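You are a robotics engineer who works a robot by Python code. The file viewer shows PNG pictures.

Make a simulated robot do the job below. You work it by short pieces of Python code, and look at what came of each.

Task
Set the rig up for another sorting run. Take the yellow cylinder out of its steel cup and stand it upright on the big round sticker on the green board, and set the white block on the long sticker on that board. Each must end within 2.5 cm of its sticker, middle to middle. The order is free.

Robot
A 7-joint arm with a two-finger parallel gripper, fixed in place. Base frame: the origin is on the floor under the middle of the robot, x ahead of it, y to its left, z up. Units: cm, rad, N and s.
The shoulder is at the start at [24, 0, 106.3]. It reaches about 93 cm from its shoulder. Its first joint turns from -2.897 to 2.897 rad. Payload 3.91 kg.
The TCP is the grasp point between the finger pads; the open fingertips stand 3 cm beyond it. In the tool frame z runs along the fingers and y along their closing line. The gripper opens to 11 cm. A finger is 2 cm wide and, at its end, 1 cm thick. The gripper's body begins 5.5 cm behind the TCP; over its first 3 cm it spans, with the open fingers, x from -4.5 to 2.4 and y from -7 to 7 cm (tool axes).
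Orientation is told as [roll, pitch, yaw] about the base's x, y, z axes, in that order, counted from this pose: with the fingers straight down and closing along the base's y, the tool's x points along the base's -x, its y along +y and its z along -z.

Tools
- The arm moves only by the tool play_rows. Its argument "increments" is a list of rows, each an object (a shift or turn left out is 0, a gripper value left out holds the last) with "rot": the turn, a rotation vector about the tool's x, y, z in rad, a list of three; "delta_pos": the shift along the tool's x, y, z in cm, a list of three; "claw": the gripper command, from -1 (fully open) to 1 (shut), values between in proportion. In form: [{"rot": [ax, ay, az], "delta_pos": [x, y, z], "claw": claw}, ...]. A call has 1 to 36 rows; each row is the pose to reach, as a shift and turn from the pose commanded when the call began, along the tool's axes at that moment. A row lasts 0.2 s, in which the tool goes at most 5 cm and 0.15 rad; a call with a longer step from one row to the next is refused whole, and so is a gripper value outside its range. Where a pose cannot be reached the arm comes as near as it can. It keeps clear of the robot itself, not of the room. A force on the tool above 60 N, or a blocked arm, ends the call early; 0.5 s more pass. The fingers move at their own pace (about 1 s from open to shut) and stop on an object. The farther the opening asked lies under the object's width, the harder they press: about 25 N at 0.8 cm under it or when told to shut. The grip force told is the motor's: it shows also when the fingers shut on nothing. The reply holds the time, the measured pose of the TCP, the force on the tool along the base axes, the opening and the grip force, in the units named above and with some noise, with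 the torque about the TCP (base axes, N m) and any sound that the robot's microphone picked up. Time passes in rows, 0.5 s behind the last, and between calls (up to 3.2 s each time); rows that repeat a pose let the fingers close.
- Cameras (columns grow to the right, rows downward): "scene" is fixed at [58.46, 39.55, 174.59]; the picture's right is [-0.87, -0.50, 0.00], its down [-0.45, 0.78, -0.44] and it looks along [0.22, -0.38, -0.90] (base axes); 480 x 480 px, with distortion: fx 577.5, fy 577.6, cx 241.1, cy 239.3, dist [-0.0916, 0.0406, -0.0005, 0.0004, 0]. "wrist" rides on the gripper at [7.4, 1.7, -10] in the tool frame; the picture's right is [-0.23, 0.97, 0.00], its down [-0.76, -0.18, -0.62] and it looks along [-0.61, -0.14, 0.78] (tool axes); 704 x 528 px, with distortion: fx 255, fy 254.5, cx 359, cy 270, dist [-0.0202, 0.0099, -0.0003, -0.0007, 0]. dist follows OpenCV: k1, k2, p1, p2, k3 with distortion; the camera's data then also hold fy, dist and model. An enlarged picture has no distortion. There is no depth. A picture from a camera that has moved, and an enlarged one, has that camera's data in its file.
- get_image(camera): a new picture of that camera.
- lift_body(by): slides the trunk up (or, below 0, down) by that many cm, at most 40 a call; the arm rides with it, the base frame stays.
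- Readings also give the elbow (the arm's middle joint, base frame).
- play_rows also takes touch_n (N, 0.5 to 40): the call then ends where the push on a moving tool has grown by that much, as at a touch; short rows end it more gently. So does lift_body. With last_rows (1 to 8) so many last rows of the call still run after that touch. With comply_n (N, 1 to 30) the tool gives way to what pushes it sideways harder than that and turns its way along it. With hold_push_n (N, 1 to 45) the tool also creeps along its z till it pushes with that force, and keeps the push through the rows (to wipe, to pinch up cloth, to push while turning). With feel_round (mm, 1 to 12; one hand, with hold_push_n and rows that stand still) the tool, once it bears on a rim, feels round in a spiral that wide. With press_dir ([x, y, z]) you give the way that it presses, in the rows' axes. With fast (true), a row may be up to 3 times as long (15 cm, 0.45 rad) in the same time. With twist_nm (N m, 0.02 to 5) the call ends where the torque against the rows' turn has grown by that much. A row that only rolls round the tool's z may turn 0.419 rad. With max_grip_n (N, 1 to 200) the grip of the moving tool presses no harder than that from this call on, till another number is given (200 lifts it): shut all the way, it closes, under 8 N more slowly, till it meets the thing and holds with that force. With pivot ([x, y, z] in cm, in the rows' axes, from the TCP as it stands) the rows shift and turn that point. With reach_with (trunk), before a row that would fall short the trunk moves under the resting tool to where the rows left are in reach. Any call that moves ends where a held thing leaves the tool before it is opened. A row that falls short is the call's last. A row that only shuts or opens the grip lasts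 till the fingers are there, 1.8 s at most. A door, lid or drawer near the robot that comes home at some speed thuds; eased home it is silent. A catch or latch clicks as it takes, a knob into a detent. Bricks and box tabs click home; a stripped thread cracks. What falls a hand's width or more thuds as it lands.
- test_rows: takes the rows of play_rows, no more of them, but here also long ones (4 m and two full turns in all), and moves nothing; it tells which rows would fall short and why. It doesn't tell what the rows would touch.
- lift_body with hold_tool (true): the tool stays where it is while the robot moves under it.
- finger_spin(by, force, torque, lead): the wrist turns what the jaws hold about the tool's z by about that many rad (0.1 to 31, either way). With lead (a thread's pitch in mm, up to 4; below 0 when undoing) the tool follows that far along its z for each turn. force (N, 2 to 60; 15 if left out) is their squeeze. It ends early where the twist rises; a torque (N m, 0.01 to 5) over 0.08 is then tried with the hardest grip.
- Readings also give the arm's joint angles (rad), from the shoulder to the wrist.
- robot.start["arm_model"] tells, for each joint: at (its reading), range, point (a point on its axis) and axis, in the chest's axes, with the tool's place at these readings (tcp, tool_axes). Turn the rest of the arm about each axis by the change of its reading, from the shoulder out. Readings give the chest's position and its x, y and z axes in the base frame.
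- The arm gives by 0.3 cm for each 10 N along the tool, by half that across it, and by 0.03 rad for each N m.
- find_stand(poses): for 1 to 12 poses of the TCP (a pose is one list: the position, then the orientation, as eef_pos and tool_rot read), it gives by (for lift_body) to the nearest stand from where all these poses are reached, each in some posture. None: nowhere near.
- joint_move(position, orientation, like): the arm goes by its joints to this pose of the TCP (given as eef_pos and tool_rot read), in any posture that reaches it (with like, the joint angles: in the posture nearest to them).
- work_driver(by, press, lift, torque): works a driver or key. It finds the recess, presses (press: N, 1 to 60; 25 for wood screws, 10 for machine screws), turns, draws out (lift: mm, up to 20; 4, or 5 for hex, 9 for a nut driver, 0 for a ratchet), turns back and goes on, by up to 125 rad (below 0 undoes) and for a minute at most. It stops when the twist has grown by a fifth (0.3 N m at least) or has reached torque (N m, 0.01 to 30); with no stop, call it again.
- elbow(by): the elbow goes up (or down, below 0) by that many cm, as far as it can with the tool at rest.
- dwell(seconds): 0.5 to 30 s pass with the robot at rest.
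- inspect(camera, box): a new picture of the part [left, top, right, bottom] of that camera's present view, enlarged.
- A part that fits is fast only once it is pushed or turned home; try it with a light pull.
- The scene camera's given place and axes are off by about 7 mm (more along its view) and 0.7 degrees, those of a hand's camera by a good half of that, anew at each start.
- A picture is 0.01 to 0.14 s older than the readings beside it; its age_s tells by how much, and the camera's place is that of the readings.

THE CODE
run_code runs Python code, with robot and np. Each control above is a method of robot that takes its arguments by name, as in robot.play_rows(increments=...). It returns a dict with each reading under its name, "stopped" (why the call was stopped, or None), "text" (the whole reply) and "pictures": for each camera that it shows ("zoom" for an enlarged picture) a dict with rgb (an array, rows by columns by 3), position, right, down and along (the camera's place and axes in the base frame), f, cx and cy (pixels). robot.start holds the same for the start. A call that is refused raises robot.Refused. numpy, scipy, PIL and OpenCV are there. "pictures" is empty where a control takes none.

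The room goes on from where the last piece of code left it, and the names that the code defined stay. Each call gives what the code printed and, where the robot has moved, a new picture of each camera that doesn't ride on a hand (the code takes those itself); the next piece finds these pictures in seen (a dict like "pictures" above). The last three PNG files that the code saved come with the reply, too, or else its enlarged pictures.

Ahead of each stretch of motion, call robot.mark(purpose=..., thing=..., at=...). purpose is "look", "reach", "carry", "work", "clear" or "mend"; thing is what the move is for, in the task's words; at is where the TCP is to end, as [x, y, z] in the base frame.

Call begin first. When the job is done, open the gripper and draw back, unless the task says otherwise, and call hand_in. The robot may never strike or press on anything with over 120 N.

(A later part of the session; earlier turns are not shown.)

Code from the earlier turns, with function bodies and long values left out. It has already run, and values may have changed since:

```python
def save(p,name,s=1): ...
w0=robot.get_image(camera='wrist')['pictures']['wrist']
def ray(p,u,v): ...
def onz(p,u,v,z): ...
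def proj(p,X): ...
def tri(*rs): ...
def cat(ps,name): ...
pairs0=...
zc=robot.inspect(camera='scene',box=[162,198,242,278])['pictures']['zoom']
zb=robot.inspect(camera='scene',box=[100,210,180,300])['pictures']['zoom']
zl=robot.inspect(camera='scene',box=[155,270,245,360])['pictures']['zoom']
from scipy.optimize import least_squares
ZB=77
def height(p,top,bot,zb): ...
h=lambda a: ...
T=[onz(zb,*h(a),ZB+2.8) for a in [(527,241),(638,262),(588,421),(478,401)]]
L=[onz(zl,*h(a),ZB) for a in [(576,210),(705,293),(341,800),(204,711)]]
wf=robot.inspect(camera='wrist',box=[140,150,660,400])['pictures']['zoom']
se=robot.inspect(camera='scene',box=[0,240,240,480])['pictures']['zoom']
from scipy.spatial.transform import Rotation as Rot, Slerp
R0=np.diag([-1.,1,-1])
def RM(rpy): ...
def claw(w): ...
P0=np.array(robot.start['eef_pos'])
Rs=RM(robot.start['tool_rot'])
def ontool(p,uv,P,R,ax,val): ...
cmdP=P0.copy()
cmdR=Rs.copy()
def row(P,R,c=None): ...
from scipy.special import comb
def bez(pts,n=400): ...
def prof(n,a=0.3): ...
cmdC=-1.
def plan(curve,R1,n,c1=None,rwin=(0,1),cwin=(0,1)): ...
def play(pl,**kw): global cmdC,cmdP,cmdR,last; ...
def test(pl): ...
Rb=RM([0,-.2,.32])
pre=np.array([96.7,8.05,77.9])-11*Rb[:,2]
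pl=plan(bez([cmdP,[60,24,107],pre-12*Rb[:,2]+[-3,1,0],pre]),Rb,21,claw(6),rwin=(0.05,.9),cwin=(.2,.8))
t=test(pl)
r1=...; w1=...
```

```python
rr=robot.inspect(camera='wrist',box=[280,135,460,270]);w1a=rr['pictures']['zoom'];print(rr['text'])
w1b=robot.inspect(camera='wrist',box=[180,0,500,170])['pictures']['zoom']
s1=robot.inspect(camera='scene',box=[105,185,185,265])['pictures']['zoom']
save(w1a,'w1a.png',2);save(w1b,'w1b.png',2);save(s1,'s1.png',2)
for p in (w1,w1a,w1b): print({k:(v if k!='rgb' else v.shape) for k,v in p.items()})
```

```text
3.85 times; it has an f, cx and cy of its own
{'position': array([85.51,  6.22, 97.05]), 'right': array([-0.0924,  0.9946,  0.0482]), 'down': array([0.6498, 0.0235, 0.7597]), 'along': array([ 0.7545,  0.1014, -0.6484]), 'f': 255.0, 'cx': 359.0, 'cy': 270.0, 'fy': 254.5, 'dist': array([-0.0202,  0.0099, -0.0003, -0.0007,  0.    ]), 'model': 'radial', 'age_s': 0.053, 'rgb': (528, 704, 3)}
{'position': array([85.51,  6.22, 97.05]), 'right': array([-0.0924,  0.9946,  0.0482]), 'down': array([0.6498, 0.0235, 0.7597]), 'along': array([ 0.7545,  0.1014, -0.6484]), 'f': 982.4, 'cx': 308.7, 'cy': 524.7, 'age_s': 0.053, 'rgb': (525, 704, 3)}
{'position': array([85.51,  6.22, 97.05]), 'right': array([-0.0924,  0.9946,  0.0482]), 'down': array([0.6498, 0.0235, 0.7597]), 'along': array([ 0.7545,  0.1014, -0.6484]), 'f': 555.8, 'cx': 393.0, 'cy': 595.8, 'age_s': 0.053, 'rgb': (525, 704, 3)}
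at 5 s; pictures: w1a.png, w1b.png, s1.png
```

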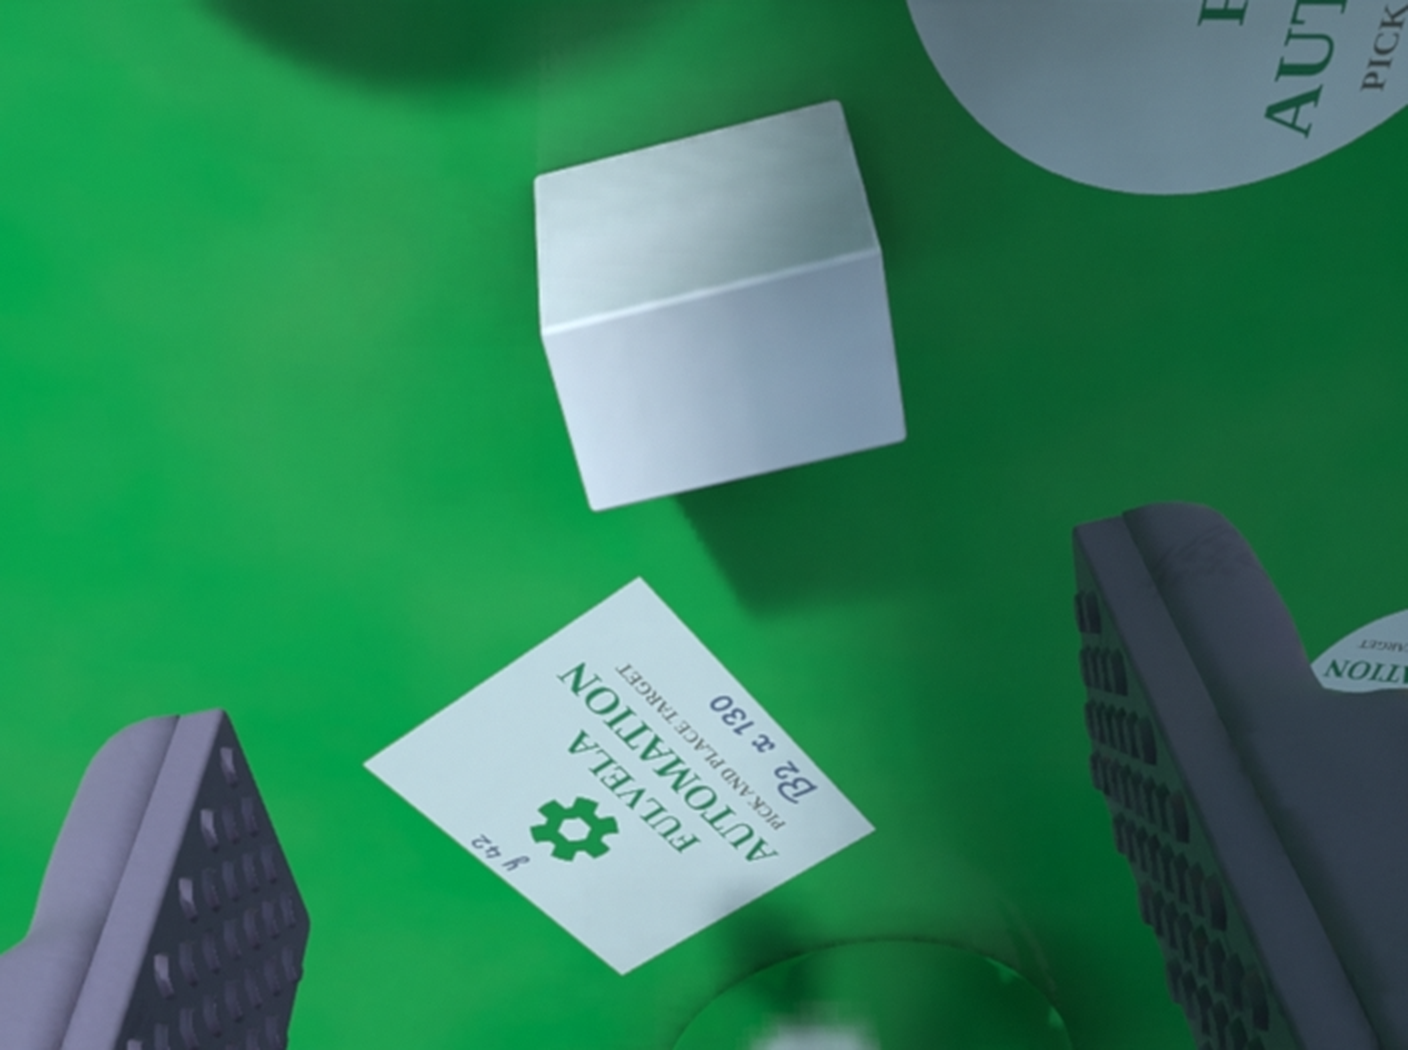

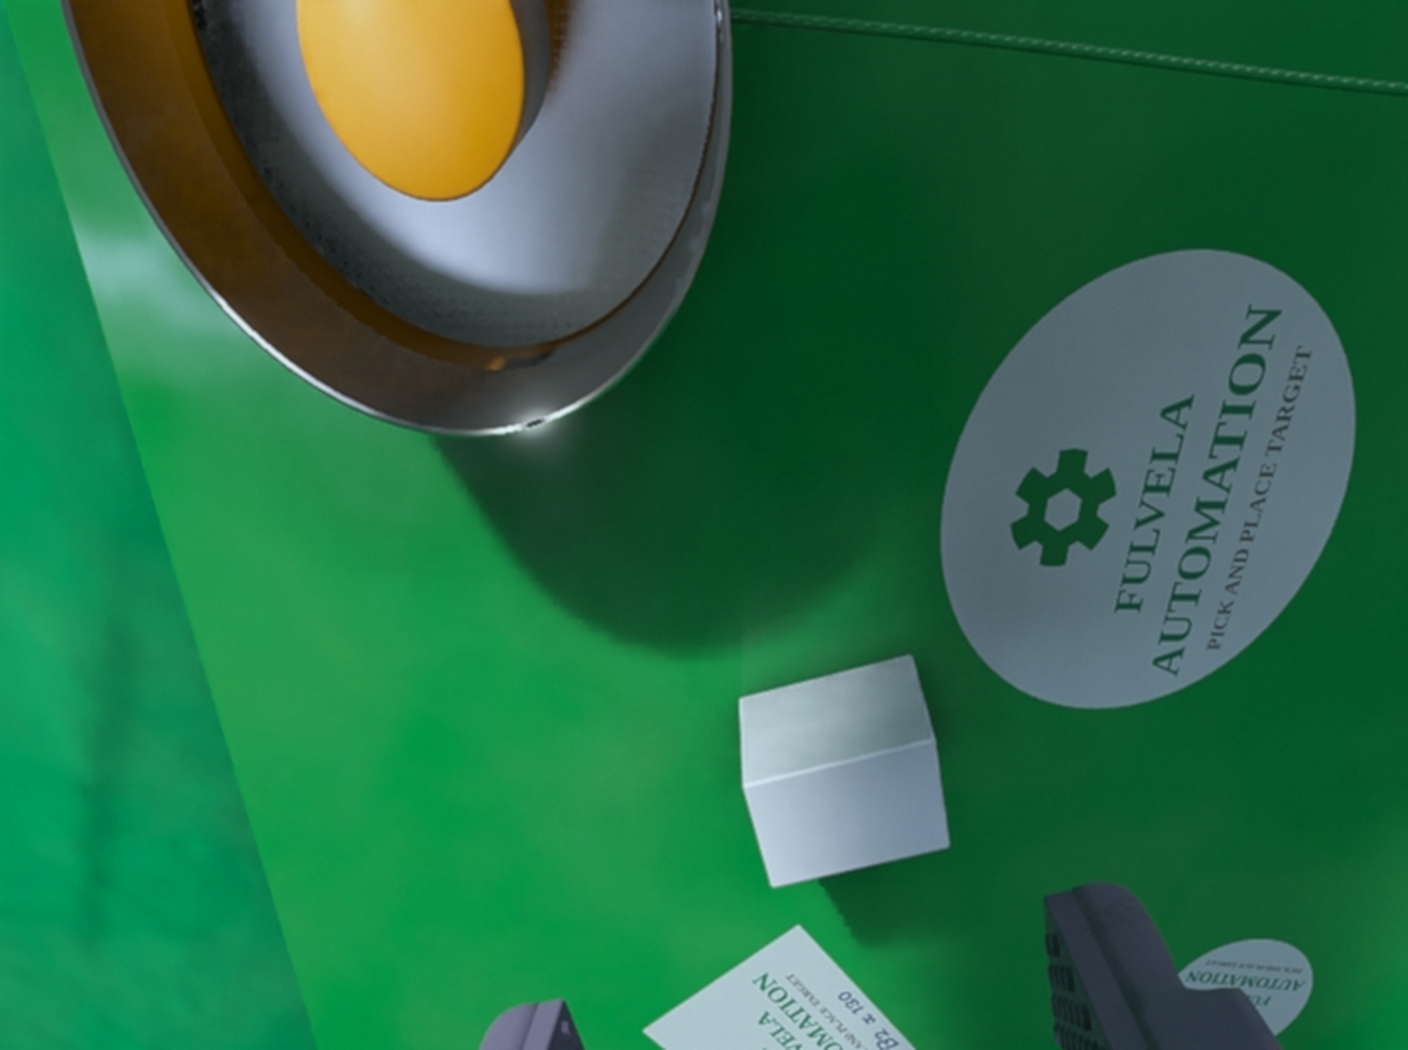

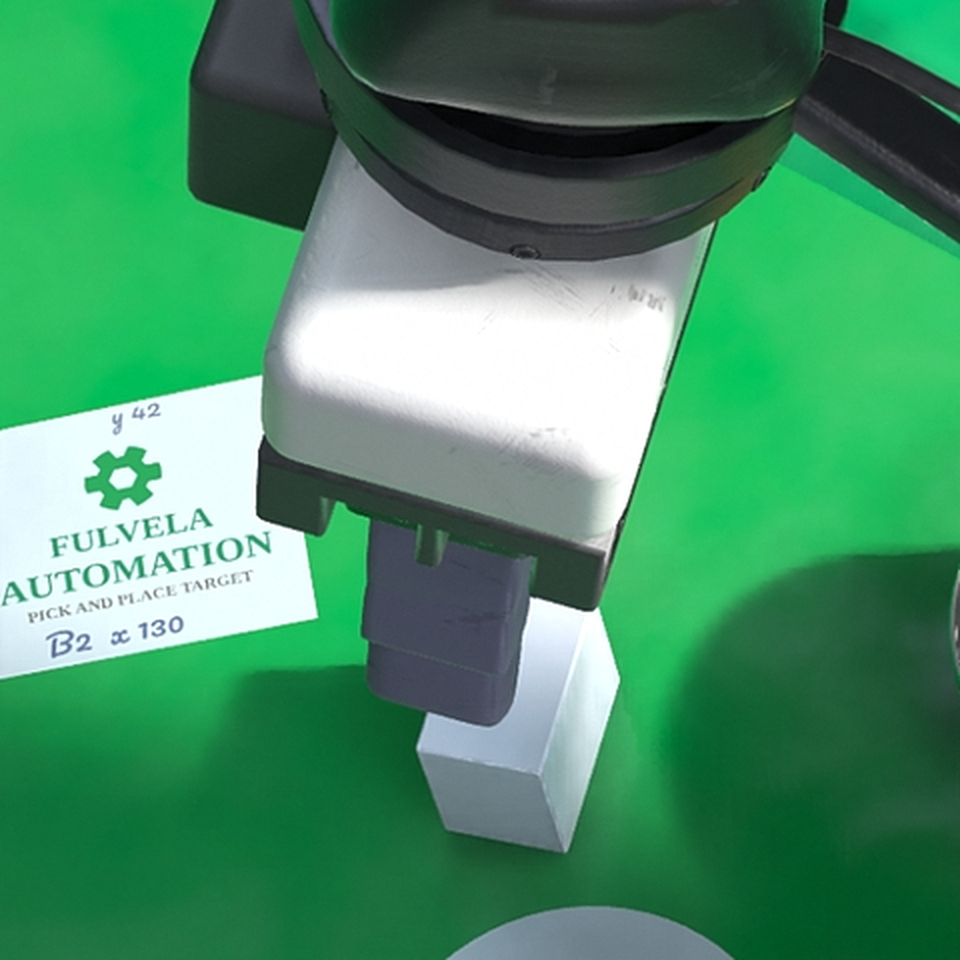

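```python
def corr(p,e):
    q=dict(p);M=np.array([p['right'],p['down'],p['along']]).T
    q['position']=np.array(p['position'])+M@e[:3];M2=M@Rot.from_rotvec(e[3:6]).as_matrix()
    q['right'],q['down'],q['along']=M2.T;return q
# nominal camera in tool frame
camT={'position':Rs.T@(w0['position']-P0),'right':Rs.T@w0['right'],'down':Rs.T@w0['down'],'along':Rs.T@w0['along']}
print(camT)
camT['position']=np.array([7.4,1.7,-10.]) 
def intool(p): q=dict(p);q.update(camT);return q
obs={}  # name -> list of (cam, pic, uv, sigma_px)
for n,p,a,q,b in pairs0: obs[n]=[('w',p,a,3),('s',q,b,1.5)]
def add(n,cam,p,a,s=1.): obs.setdefault(n,[]).append((cam,p,h(a),s))
for n,a,b in [('B_TL',(57,125),(623,975)),('B_TR',(354,63),(362,765)),('B_BR',(389,282),(640,576)),('B_BL',(90,340),(876,829)),('B_gear2',(216,157),(574,829)),
 ('t1',(527,241),(593,512)),('t2',(638,262),(543,333)),('t3',(588,421),(880,250)),('t4',(478,401),(907,438)),('B_b3',(611,492),(839,99)),('B_b2',(659,337),(534,178))]:
    add(n,'s',zb,a);add(n,'w',w1a,b)
add('B_gear','s',zb,(661,648));add('B_gear','w',w1b,(1064,509))
add('tab','s',se,(367,280));add('tab','w',w1,(1076,401))
fing=[(wf,(885,300),1,1,11),(wf,(882,390),-1,1,11),(wf,(343,418),1,-1,11),(wf,(379,487),-1,-1,11),(w1a,(1073,528),1,1,5.95),(w1a,(224,708),1,-1,5.95),(w1a,(311,920),-1,-1,5.95)]
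def BA(extra=None):
    names=list(obs);X0=[tri(*[ray(p,*a) for c,p,a,s in obs[n]])[0] for n in names]
    poses=sorted({tuple(np.round(p['position'],0)) for n in names for c,p,a,s in obs[n] if c=='w'})
    def f(x):
        es,ew,fp,zb_=x[:6],x[6:12],x[12:15],x[15];X=x[16:16+3*len(names)].reshape(-1,3);ep=x[16+3*len(names):].reshape(-1,6)
        r=[es/np.array([.45,.45,.8,.008,.008,.008]),ew/np.array([.3,.3,.4,.005,.005,.005]),(fp-[1,.08,3])/[.05,.08,.07],(ep/np.array([.05]*3+[.002]*3)).ravel()]
        for n,Xi in zip(names,X):
            for c,p,a,s in obs[n]:
                e=es if c=='s' else ew+ep[poses.index(tuple(np.round(p['position'],0)))]
                r.append((proj(corr(p,e),Xi)-a)/s)
            if n.startswith('B_'): r.append([(Xi[2]-zb_)/.04])
        for p,a,sx,sy,w in fing: r.append((proj(corr(intool(p),ew),[sx*fp[0],sy*(w/2+fp[1]),fp[2]])-h(a))/(p['f']/400))
        if extra: r.append(extra(x))
        return np.concatenate(r)
    s=least_squares(f,np.r_[np.zeros(12),1,.08,3,77,np.ravel(X0),np.zeros(6*len(poses))],loss='soft_l1')
    x=s.x;sd=np.sqrt(np.diag(np.linalg.inv(s.jac.T@s.jac)))
    print('cost',s.cost,len(s.fun),'es',x[:6].round(3),'ew',x[6:12].round(3),'fp',x[12:15].round(2),'board',x[15].round(2),sd[15].round(2))
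    return x[:6],x[6:12],x[15],dict(zip(names,x[16:16+3*len(names)].reshape(-1,3)))
es,ew,ZB,PT=BA()
for n,X in PT.items(): print(n,X.round(2))
```

```text
{'position': array([  7.29178635,   1.78270911, -10.03      ]), 'right': array([-2.27426386e-01,  9.73727913e-01, -2.00000000e-04]), 'down': array([-0.76067832, -0.17793941, -0.6242    ]), 'along': array([-0.6078421 , -0.14179223,  0.7813    ])}
cost 4.2277664774745025 149 es [ 0.056  0.077 -0.14  -0.005  0.003 -0.008] ew [-0.301  0.067  0.571 -0.001 -0.001 -0.   ] fp [0.96 0.07 2.99] board 77.41 0.19
green [61.21 32.62 82.68]
red [63.76 33.19 82.72]
black [61.24 35.12 82.69]
screw [59.13 31.75 82.53]
basescrew [57.6  32.11 75.71]
redcyl [ 60.94 -41.51  78.5 ]
bluecyl [ 61.29 -46.87  78.47]
whitecyl [ 61.34 -56.82  78.57]
hole [ 61.69 -25.17  76.97]
gaugecorner [ 64.49 -33.14  77.08]
gaugecorner2 [ 58.74 -33.3   76.91]
shard [ 82.06 -54.2   75.73]
B_TL [106.86   8.9   77.41]
B_TR [103.02   5.16  77.41]
B_BR [99.92  8.45 77.4 ]
B_BL [103.81  12.05  77.41]
B_gear2 [104.03   7.97  77.4 ]
t1 [97.09  7.54 80.34]
t2 [95.19  6.93 80.43]
t3 [94.26  9.83 80.35]
t4 [96.1  10.46 80.32]
B_b3 [94.25  9.82 77.41]
B_b2 [95.23  6.91 77.41]
B_gear [91.86 11.83 77.41]
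tab [97.91 24.56 77.54]
at 5 s; pictures: none, as the robot has not moved
```

```python
cs=[robot.get_image(camera='wrist') for i in range(4)]
print([c['pictures']['wrist']['position'] for c in cs], cs[0].keys())
def tcp_from_cam(p):
    M=np.array([p['right'],p['down'],p['along']]).T;Mt=np.array([camT['right'],camT['down'],camT['along']]).T
    R=Rot.from_matrix(M@Mt.T).as_matrix();return np.array(p['position'])-R@camT['position'],R
Pm=np.mean([tcp_from_cam(c['pictures']['wrist'])[0] for c in cs],0);print(Pm,cmdP,tcp_from_cam(w0)[0])
blk=np.mean([PT[k] for k in('t1','t2','t3','t4')],0)
gb=np.array([blk[0],blk[1],79.3])-2*Rb[:,2];print(gb)
cmdP=(cmdP+Pm+np.array(r1['eef_pos']))/3
pl=plan(bez([cmdP,gb-5*Rb[:,2],gb-3*Rb[:,2],gb]),Rb,7)
pl+=[(gb,Rb,None),(gb,Rb,1.)]
robot.mark(purpose='reach',thing='white block',at=gb.tolist())
r2=play(pl,max_grip_n=12)
w2=robot.get_image(camera='wrist')['pictures']['wrist'];save(w2,'w2.png',2)
```

```text
[array([85.51,  6.22, 97.05]), array([85.51,  6.22, 97.05]), array([85.51,  6.22, 97.05]), array([85.51,  6.22, 97.05])] dict_keys(['stopped', 'text', 'taken', 'pictures'])
[94.77651229  7.51157398 88.67661439] [94.62557638  7.36255799 88.68073236] [ 32.0882963   36.07260085 107.24      ]
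[95.28058523  8.56339566 81.26013316]
t: 8.5
eef_pos: [95.08, 8.58, 81.28]
tool_rot: [-0.005, -0.198, 0.317]
contact_force: [0.6, -0.1, 0.3]
mean force: [0.1, 0.01, 0.04]
wrist_torque: [0.0, -0.01, 0.0]
width: 3.05
grasp_force: 12.6
joint angles: [0.346, 1.459, -1.51, 0.906, 1.395, -1.358, 0.246]
elbow: [58.88, -8.85, 102.45]
joints allow a turn about the tool's z of: [2.793, -3.142]
trunk travel left (down, up): [-57.8, 10.5]
chest position: [14.0, 0.02, 106.27]
chest axes: [[1.0, 0.0, 0.0], [0.0, 1.0, 0.0], [0.0, 0.0, 1.0]]
at 9 s; pictures: scene, w2.png
```

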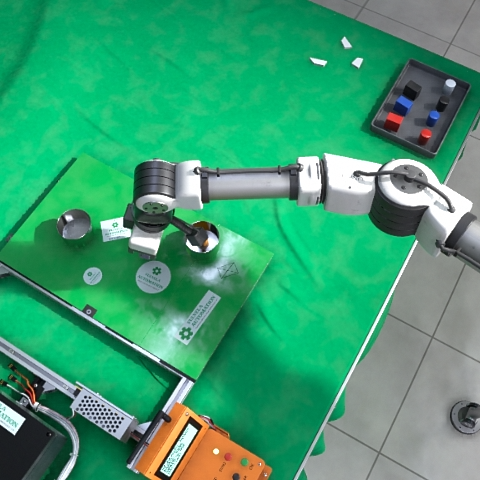

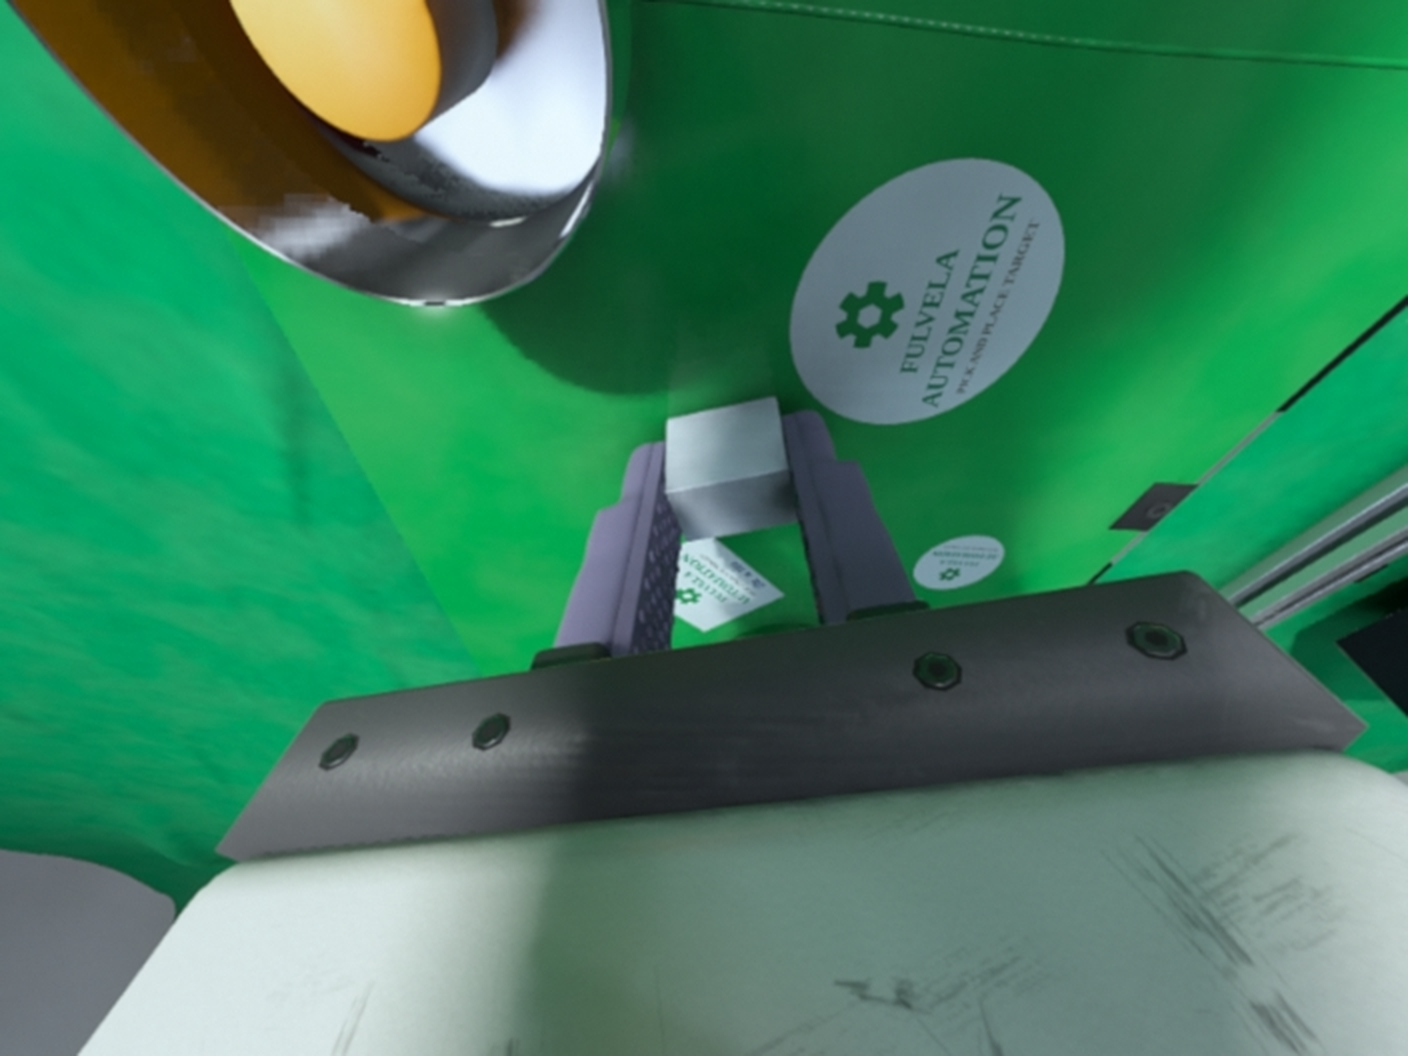

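```python
w2a=robot.inspect(camera='wrist',box=[0,0,330,180])['pictures']['zoom']
L=[onz(corr(zl,es),*h(a),ZB) for a in [(576,210),(705,293),(341,800),(204,711)]];Lc=np.mean(L,0);print(Lc)
cmdP=cmdP+[-.12,0,0]
off=Rb.T@(np.array([blk[0],blk[1],ZB])-cmdP)
Rl=RM([0,-.2,-.06]);pb=Lc-Rl@off;print(pb)
up=np.array([0,0,1.])
pl=plan(bez([cmdP,cmdP+6.5*up,pb+7*up,pb+.6*up]),Rl,11,rwin=(.15,.85))
robot.mark(purpose='carry',thing='white block',at=pb.tolist())
r3=play(pl)
if not r3['stopped']:
    r4=play([(pb+d*up,Rl,None) for d in (.35,.15,0,-.12,-.24,-.36)],touch_n=2)
w3=robot.get_image(camera='wrist')['pictures']['wrist'];save(w3,'w3.png',2)
```

```text
[80.68169616 15.43568999 77.40837574]
[80.17363274 15.50402647 81.26013316]
t: 11.2
eef_pos: [80.1, 15.56, 81.92]
tool_rot: [0.003, -0.2, -0.059]
contact_force: [-0.4, -1.3, 0.8]
wrist_torque: [0.0, -0.01, 0.01]
width: 3.05
grasp_force: 12.1
joint angles: [0.522, 1.487, -1.599, 1.627, 1.302, -1.468, 1.175]
elbow: [56.83, -14.84, 103.18]
joints allow a turn about the tool's z of: [2.094, -4.189]
trunk travel left (down, up): [-57.8, 10.5]
chest position: [14.0, 0.02, 106.22]
chest axes: [[1.0, 0.0, 0.0], [0.0, 1.0, 0.0], [0.0, 0.0, 1.0]]
t: 12.7
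eef_pos: [80.07, 15.32, 81.28]
tool_rot: [0.003, -0.2, -0.057]
contact_force: [-0.2, -0.7, 0.0]
wrist_torque: [0.0, 0.0, 0.03]
width: 3.05
grasp_force: 11.3
joint angles: [0.525, 1.477, -1.606, 1.627, 1.292, -1.461, 1.175]
elbow: [56.48, -14.98, 102.52]
joints allow a turn about the tool's z of: [2.094, -4.189]
trunk travel left (down, up): [-57.7, 10.5]
chest position: [14.0, 0.02, 106.21]
chest axes: [[1.0, 0.0, 0.0], [0.0, 1.0, 0.0], [0.0, 0.0, 1.0]]
stopped in row 5: the force on the tool changed by as much as was asked; the commanded pose now lies on the row's line, as far along as the tool got
STOPPED stopped in row 5: the force on the tool changed by as much as was asked; the commanded pose now lies on the row's line, as far along as the tool got
at 13 s; pictures: scene, w3.png
```

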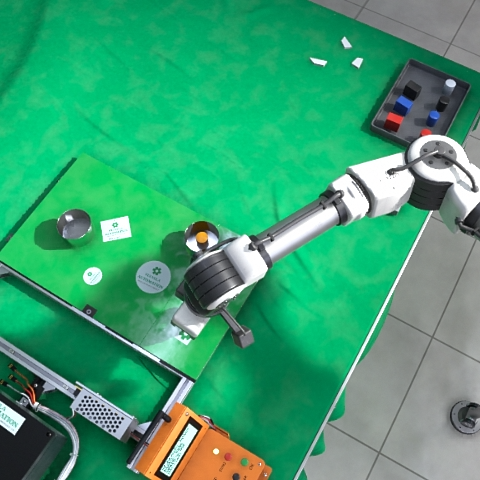

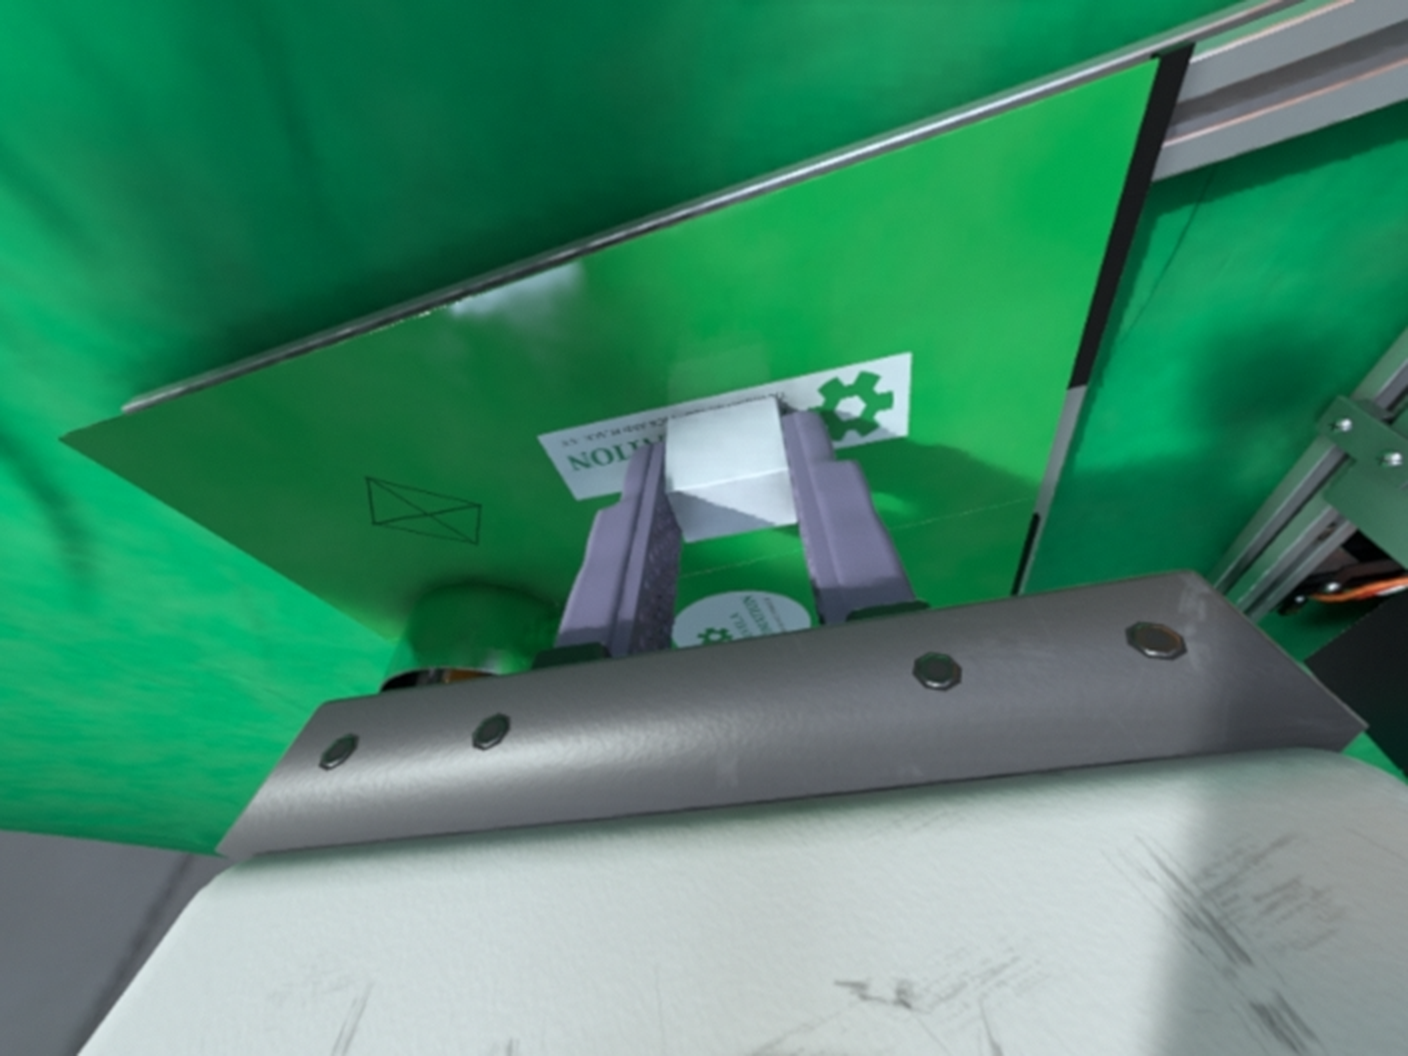

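```python
add('B_gear','w',w2,(870,315),.7);add('B_BL','w',w2,(784,594),.7);add('B_TL','w',w2,(705,631),.7);add('tab','w',w2,(1158,510))
for n,a,b in [('B_l1',(576,210),(577,500)),('B_l2',(705,293),(537,435)),('B_l3',(341,800),(911,352)),('B_l4',(204,711),(908,434)),('B_lg',(331,674),(853,406))]:
    add(n,'s',zl,a);add(n,'w',w3,b,.7)
for n,a,b in [('B_e1',(864,770),(374,523)),('B_e2',(916,896),(367,478)),('B_e3',(665,842),(476,543))]:
    add(n,'s',zc,a);add(n,'w',w3,b,.7)
es,ew,ZB,PT=BA()
rim=[('s',zc,[(268,470),(290,383),(400,291),(480,275),(580,298),(660,370),(689,455),(672,543),(600,619),(490,650),(400,638),(300,565)]),
('w',w1b,[(67,0),(110,130),(165,235),(225,308),(300,374),(400,423),(490,432),(570,408),(650,345),(705,240),(727,100)]),
('w',w2,[(12,0),(90,97),(170,178),(250,238),(340,284),(435,303),(510,286),(570,232),(601,160),(610,80)])]
top=[('s',zc,[(408,470),(430,423),(480,405),(530,424),(552,470),(531,517),(482,536),(430,518)]),
('w',w1b,[(297,10),(310,90),(355,162),(400,193),(440,200),(490,178),(521,120),(523,60),(510,0)]),
('w',w2,[(230,0),(262,57),(310,108),(350,132),(385,140),(420,125),(440,80),(428,35),(408,0)])]
def circ(data,x0):
    def f(x): return [np.linalg.norm(onz(corr(p,es if c=='s' else ew),*h(a),x[2])[:2]-x[:2])-x[3] for c,p,A in data for a in A]
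    s=least_squares(f,x0);print(s.x.round(2),np.round(s.fun,2));return s.x
cup=circ(rim,[87.3,3.2,81,3.2]);cyl=circ(top,[87.3,3.2,80.5,1.1])
rs=circ([('s',zb,[(436,715),(490,594),(640,538),(760,588),(811,705),(750,834),(610,886),(490,840)]),('w',w1b,[(941,535),(1010,355),(1200,249),(1356,420),(1280,610),(1100,709)]),('w',w2,[(790,325),(972,158),(1064,255),(890,424)])],[92,13,77.4,3])
```

```text
cost 7.827464777127869 209 es [ 0.169  0.022 -0.181 -0.006  0.002 -0.008] ew [-0.294  0.064  0.601 -0.001 -0.001 -0.001] fp [0.96 0.06 3.  ] board 77.3 0.14
[87.38  3.05 80.8   3.19] [-0.01  0.01  0.    0.02 -0.01 -0.03  0.01  0.07  0.05 -0.05 -0.06 -0.05
 -0.06 -0.03  0.02  0.01  0.03  0.03  0.03  0.02  0.05  0.05  0.01 -0.04
 -0.    0.03  0.01 -0.01 -0.03 -0.04 -0.03 -0.01  0.01]
[87.39  3.05 80.54  1.09] [-0.02  0.    0.01 -0.    0.02  0.05  0.03 -0.01 -0.03  0.01  0.03  0.03
  0.03  0.04  0.05  0.04  0.04 -0.02 -0.02 -0.02 -0.02 -0.01 -0.01  0.02
 -0.06 -0.15]
[91.78 13.11 77.28  3.2 ] [-0.02  0.04  0.01 -0.02  0.03  0.05  0.01 -0.03 -0.01 -0.05 -0.03 -0.
 -0.01  0.06  0.    0.03 -0.01 -0.03]
at 13 s; pictures: none, as the robot has not moved
```

```python
cmdP=np.array([80.11,15.46,81.28]);cmdR=Rl
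Rc=RM([0,0,-.06]);pc=np.array([cyl[0],cyl[1],85.6])
robot.mark(purpose='clear',thing='white block',at=cmdP.tolist())
r5=play([(cmdP,cmdR,claw(5.5))])
cv=bez([cmdP,cmdP+5*up,cmdP+9*up,pc+5*up,pc])
pl=plan(cv,Rc,11,claw(3.05),rwin=(.2,.9),cwin=(.3,.8))
print([np.round(P+3*R[:,2],1) for P,R,c in pl])
t=test(pl);print(t)
if t.startswith('every'):
    robot.mark(purpose='reach',thing='yellow cylinder',at=pc.tolist())
    r6=play(pl)
    w4=robot.get_image(camera='wrist')['pictures']['wrist'];save(w4,'w4.png',2)
    w4a=robot.inspect(camera='wrist',box=[270,125,460,267])['pictures']['zoom'];save(w4a,'w4a.png',2)
```

```text
t: 13.5
eef_pos: [80.08, 15.32, 81.28]
tool_rot: [0.003, -0.2, -0.057]
contact_force: [-0.7, 1.1, 0.1]
mean force: [0.1, -0.03, -0.11]
wrist_torque: [-0.02, 0.0, 0.0]
width: 5.53
grasp_force: 0.1
joint angles: [0.525, 1.477, -1.606, 1.627, 1.29, -1.461, 1.175]
elbow: [56.48, -14.98, 102.52]
joints allow a turn about the tool's z of: [2.094, -4.189]
trunk travel left (down, up): [-57.7, 10.5]
chest position: [14.0, 0.02, 106.21]
chest axes: [[1.0, 0.0, 0.0], [0.0, 1.0, 0.0], [0.0, 0.0, 1.0]]
[array([80.7, 15.4, 78.9]), array([80.7, 15.4, 80.5]), array([81. , 14.9, 82.6]), array([81.7, 13.5, 84.4]), array([82.7, 11.7, 85.5]), array([83.8,  9.7, 85.9]), array([84.9,  7.6, 85.9]), array([86. ,  5.6, 85.5]), array([86.9,  3.9, 84.5]), array([87.4,  3.1, 83.2]), array([87.4,  3.1, 82.6])]
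every row is in reach
t: 16.1
eef_pos: [87.48, 3.03, 85.46]
tool_rot: [0.004, 0.002, -0.061]
contact_force: [-0.6, -0.5, 0.2]
wrist_torque: [-0.02, 0.03, 0.04]
width: 3.09
grasp_force: 0.1
joint angles: [0.546, 1.522, -1.504, 1.189, 1.506, -1.616, 0.7]
elbow: [56.38, -15.95, 104.88]
joints allow a turn about the tool's z of: [2.269, -3.665]
trunk travel left (down, up): [-57.7, 10.5]
chest position: [13.95, -0.05, 106.09]
chest axes: [[1.0, 0.0, 0.0001], [0.0, 1.0, 0.0], [-0.0001, 0.0, 1.0]]
at 16 s; pictures: scene, w4.png, w4a.png
```

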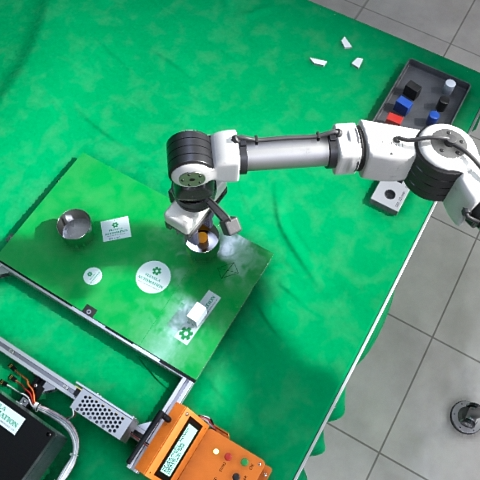

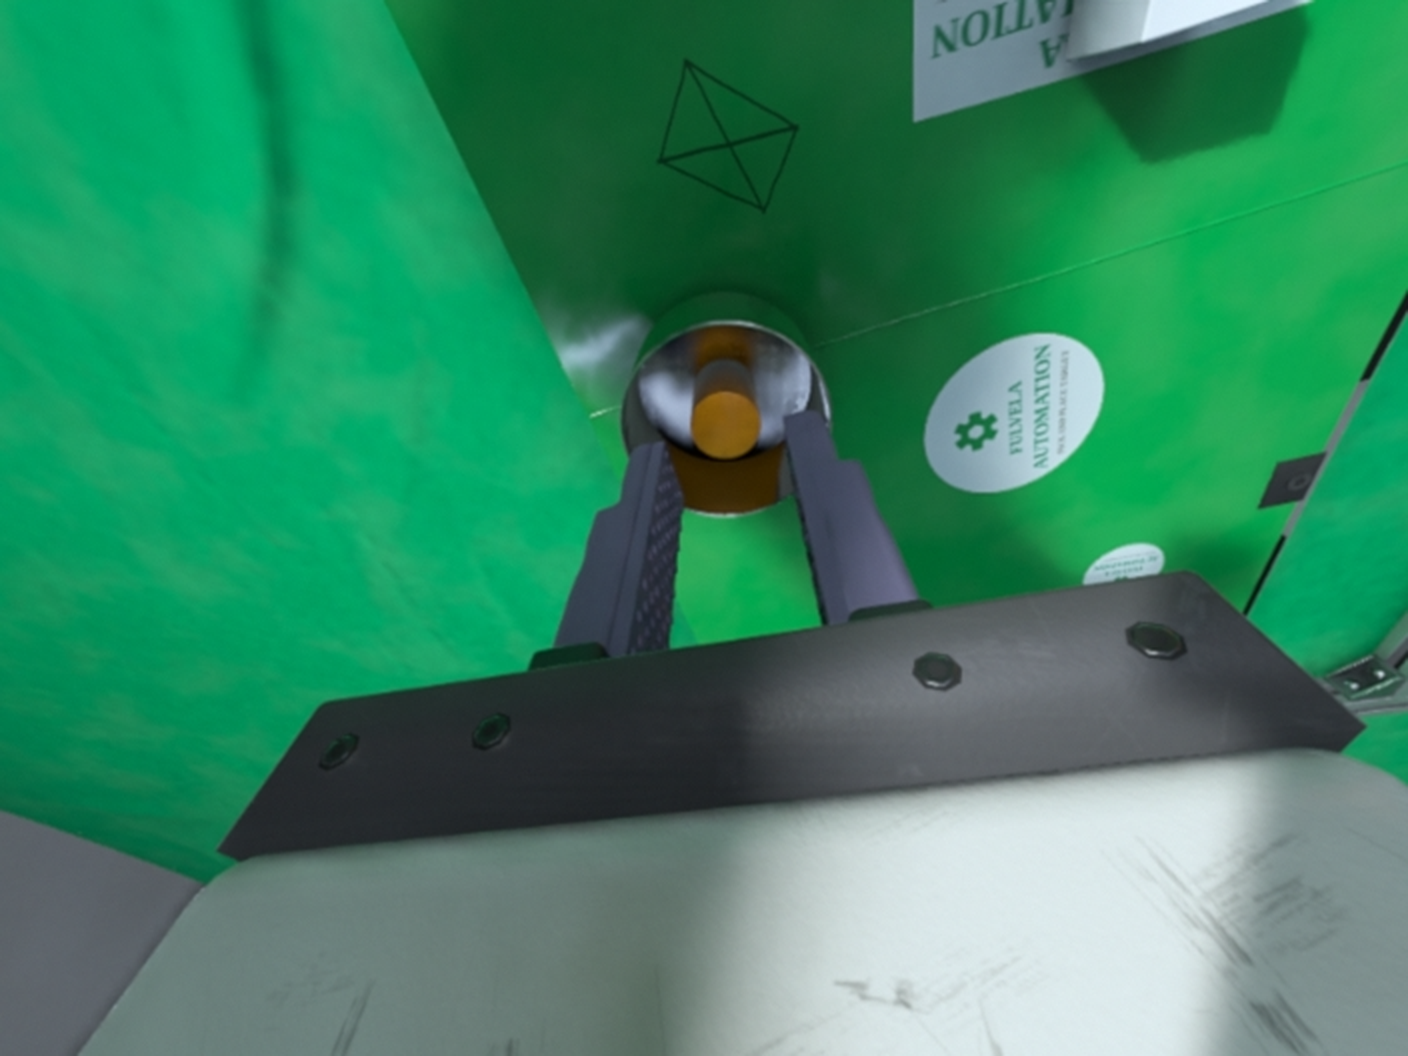

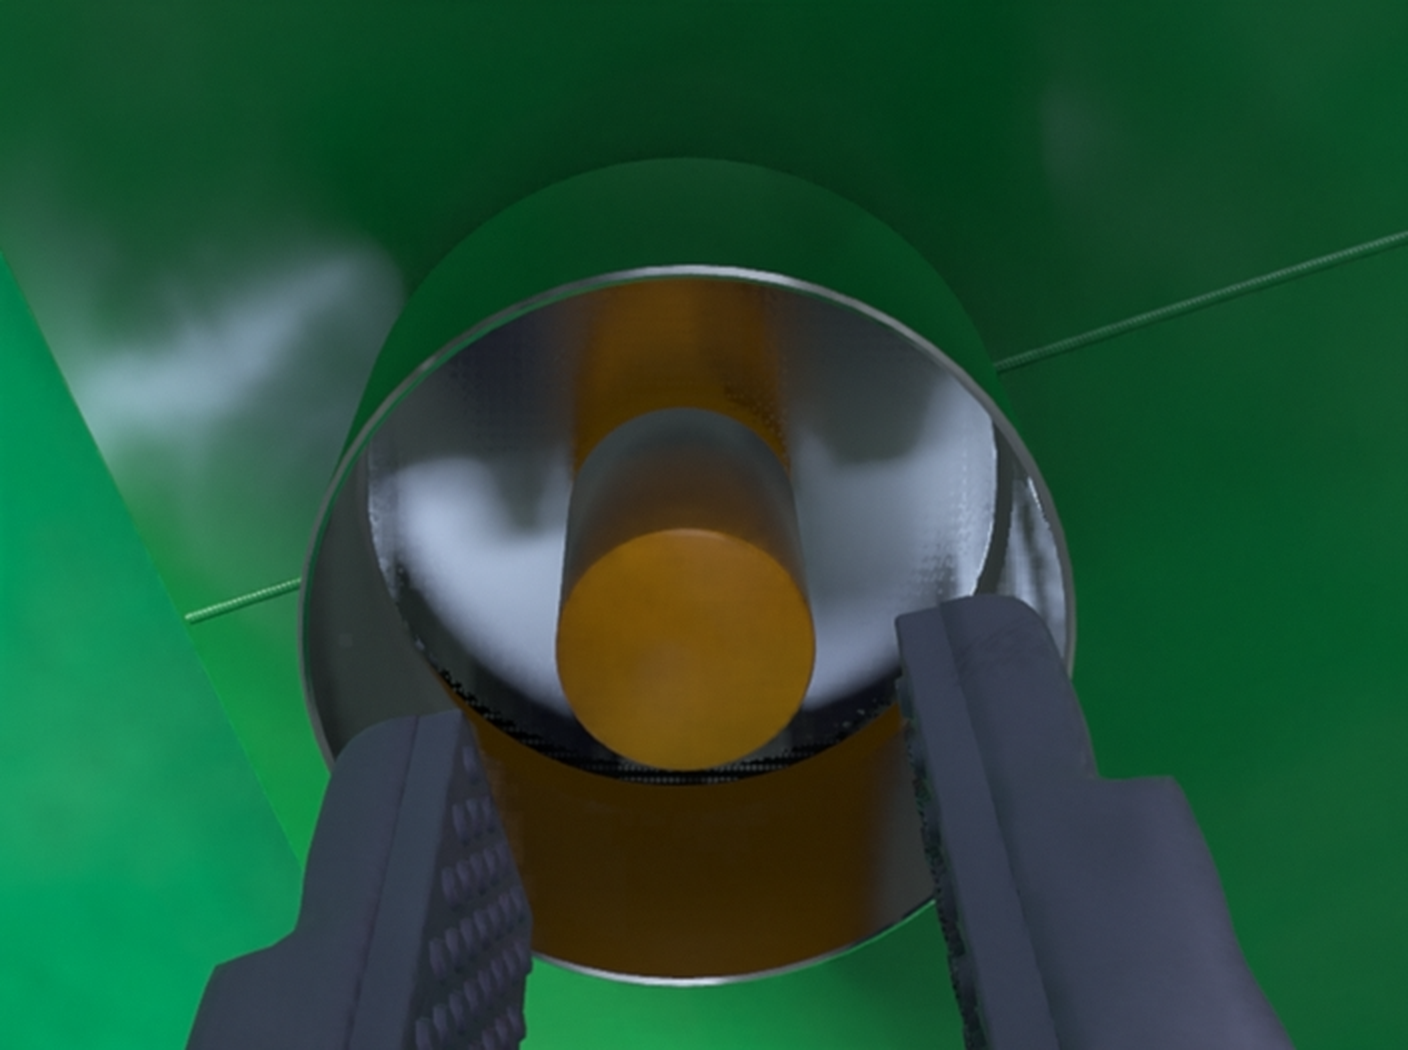

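```python
rim4=[(302,640),(330,495),(420,368),(550,294),(690,271),(830,296),(950,368),(1040,490),(1072,630),(900,921),(690,982),(560,964)]
top4=[(556,645),(595,563),(686,529),(775,562),(815,645),(780,733),(688,770),(595,735)]
def circz(p,A,z):
    Q=np.array([onz(corr(p,ew),*h(a),z)[:2] for a in A])
    s=least_squares(lambda x:np.linalg.norm(Q-x[:2],axis=1)-x[2],[*Q.mean(0),2]);return s.x.round(2),np.abs(s.fun).max().round(2)
print(tcp_from_cam(w4a)[0])
for z in(80.5,80.8,81.1): print(z,circz(w4a,rim4,z),circz(w4a,top4,z-.3))
for a in [(896,617),(462,709)]:
    o,d=ray(corr(intool(w4a),ew),*h(a));print(o+d*(3-o[2])/d[2])
```

```text
[87.57213009  3.12982086 85.4789649 ]
80.5 (array([87.61,  3.01,  3.25]), np.float64(0.02)) (array([87.6 ,  3.03,  1.12]), np.float64(0.01))
80.8 (array([87.47,  3.05,  3.18]), np.float64(0.02)) (array([87.46,  3.06,  1.1 ]), np.float64(0.01))
81.1 (array([87.33,  3.09,  3.12]), np.float64(0.02)) (array([87.32,  3.1 ,  1.08]), np.float64(0.01))
[0.96464898 1.63880917 3.        ]
[ 0.96795148 -1.62678285  3.        ]
at 16 s; pictures: none, as the robot has not moved
```

```python
cmdP=np.array([87.48,3.08,85.5])
gc=np.array([87.40,3.01,81.65])
robot.mark(purpose='reach',thing='yellow cylinder',at=gc.tolist())
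r7=play(plan(bez([cmdP,gc+3*up,gc]),Rc,6),touch_n=3.5)
if not r7['stopped']:
    r8=play([(gc,Rc,1.)],max_grip_n=12)
w5a=robot.inspect(camera='wrist',box=[270,145,460,287])['pictures']['zoom'];save(w5a,'w5a.png',1.5)
```

```text
t: 18.2
eef_pos: [87.3, 3.09, 81.69]
tool_rot: [0.004, 0.002, -0.061]
contact_force: [-0.3, -0.1, 0.4]
wrist_torque: [0.03, 0.01, -0.02]
width: 3.09
grasp_force: 0.0
joint angles: [0.55, 1.473, -1.543, 1.189, 1.473, -1.56, 0.7]
elbow: [56.18, -15.81, 102.89]
joints allow a turn about the tool's z of: [2.269, -3.665]
trunk travel left (down, up): [-57.7, 10.5]
chest position: [13.97, -0.07, 106.33]
chest axes: [[1.0, 0.0, -0.0001], [0.0, 1.0, 0.0], [0.0001, 0.0, 1.0]]
t: 20.0
eef_pos: [87.29, 3.1, 81.71]
tool_rot: [0.004, 0.002, -0.061]
contact_force: [0.4, -0.4, 0.4]
mean force: [-0.17, 0.01, 0.08]
wrist_torque: [0.0, 0.01, 0.0]
width: 2.12
grasp_force: 12.2
joint angles: [0.55, 1.473, -1.541, 1.189, 1.473, -1.562, 0.7]
elbow: [56.18, -15.81, 102.89]
joints allow a turn about the tool's z of: [2.269, -3.665]
trunk travel left (down, up): [-57.7, 10.5]
chest position: [13.96, -0.07, 106.34]
chest axes: [[1.0, 0.0, 0.0], [0.0, 1.0, 0.0], [0.0, 0.0, 1.0]]
at 20 s; pictures: scene, w5a.png
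```

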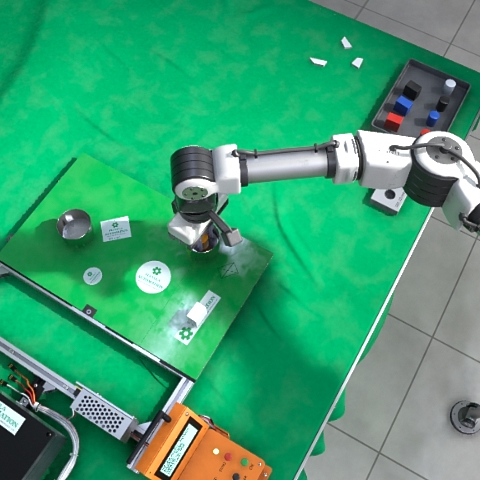

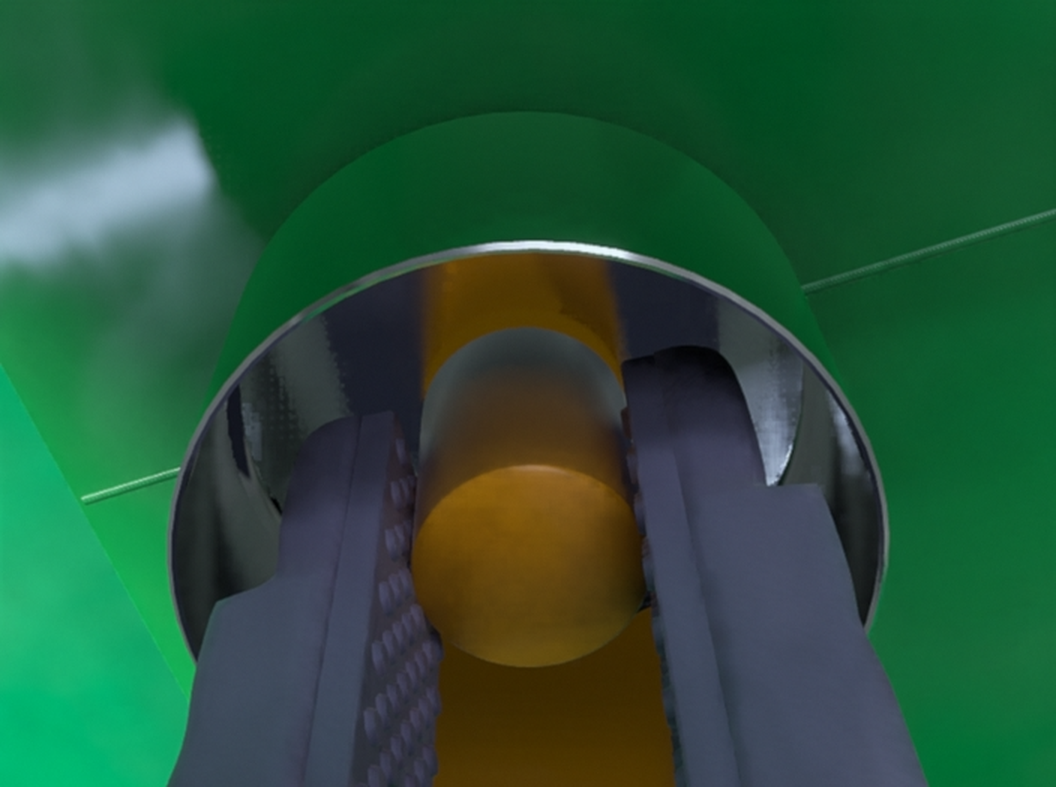

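```python
pr=np.array([rs[0],rs[1],81.45])
a=gc+3.6*up
cv=np.vstack([bez([gc,a],100),bez([a,a+3.8*up,pr+6.5*up,pr+.6*up])[1:]])
pl=plan(cv,Rc,12);print([np.round(P,1) for P,R,c in pl])
t=test(pl);print(t)
if t.startswith('every'):
    robot.mark(purpose='carry',thing='yellow cylinder',at=pr.tolist())
    r9=play(pl)
    if not r9['stopped']:
        r10=play([(pr+d*up,Rc,None) for d in (.35,.15,0,-.13,-.26,-.39,-.52,-.65)],touch_n=2)
w6=robot.get_image(camera='wrist')['pictures']['wrist'];save(w6,'w6.png',2)
```

```text
[array([87.4,  3. , 82.1]), array([87.4,  3. , 83.3]), array([87.4,  3. , 85. ]), array([87.7,  3.7, 86.7]), array([88.4,  5.4, 87.4]), array([89.2,  7.2, 87.4]), array([90. ,  8.9, 87.1]), array([90.7, 10.6, 86.3]), array([91.3, 12. , 85.1]), array([91.7, 12.8, 83.6]), array([91.8, 13.1, 82.5]), array([91.8, 13.1, 82. ])]
every row is in reach
t: 22.9
eef_pos: [91.69, 13.23, 82.03]
tool_rot: [0.004, 0.002, -0.061]
contact_force: [-0.1, 0.4, 0.4]
wrist_torque: [0.01, 0.01, 0.02]
width: 2.12
grasp_force: 11.6
joint angles: [0.206, 1.489, -1.503, 0.792, 1.468, -1.56, 0.646]
elbow: [59.79, -3.87, 103.21]
joints allow a turn about the tool's z of: [2.269, -3.665]
trunk travel left (down, up): [-57.7, 10.5]
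chest position: [13.92, -0.05, 106.08]
chest axes: [[1.0, 0.0, 0.0], [0.0, 1.0, 0.0], [0.0, 0.0, 1.0]]
t: 24.8
eef_pos: [91.66, 13.11, 81.3]
tool_rot: [0.004, 0.002, -0.061]
contact_force: [-0.1, 0.0, 0.7]
wrist_torque: [0.03, -0.05, -0.01]
width: 2.12
grasp_force: 12.0
joint angles: [0.206, 1.482, -1.525, 0.791, 1.478, -1.541, 0.646]
elbow: [59.63, -3.86, 103.58]
joints allow a turn about the tool's z of: [2.269, -3.665]
trunk travel left (down, up): [-57.8, 10.4]
chest position: [13.88, 0.03, 106.36]
chest axes: [[1.0, 0.0, 0.0], [0.0, 1.0, 0.0], [0.0, 0.0, 1.0]]
stopped in row 7: the force on the tool changed by as much as was asked; the commanded pose now lies on the row's line, as far along as the tool got
STOPPED stopped in row 7: the force on the tool changed by as much as was asked; the commanded pose now lies on the row's line, as far along as the tool got
at 25 s; pictures: scene, w6.png
```

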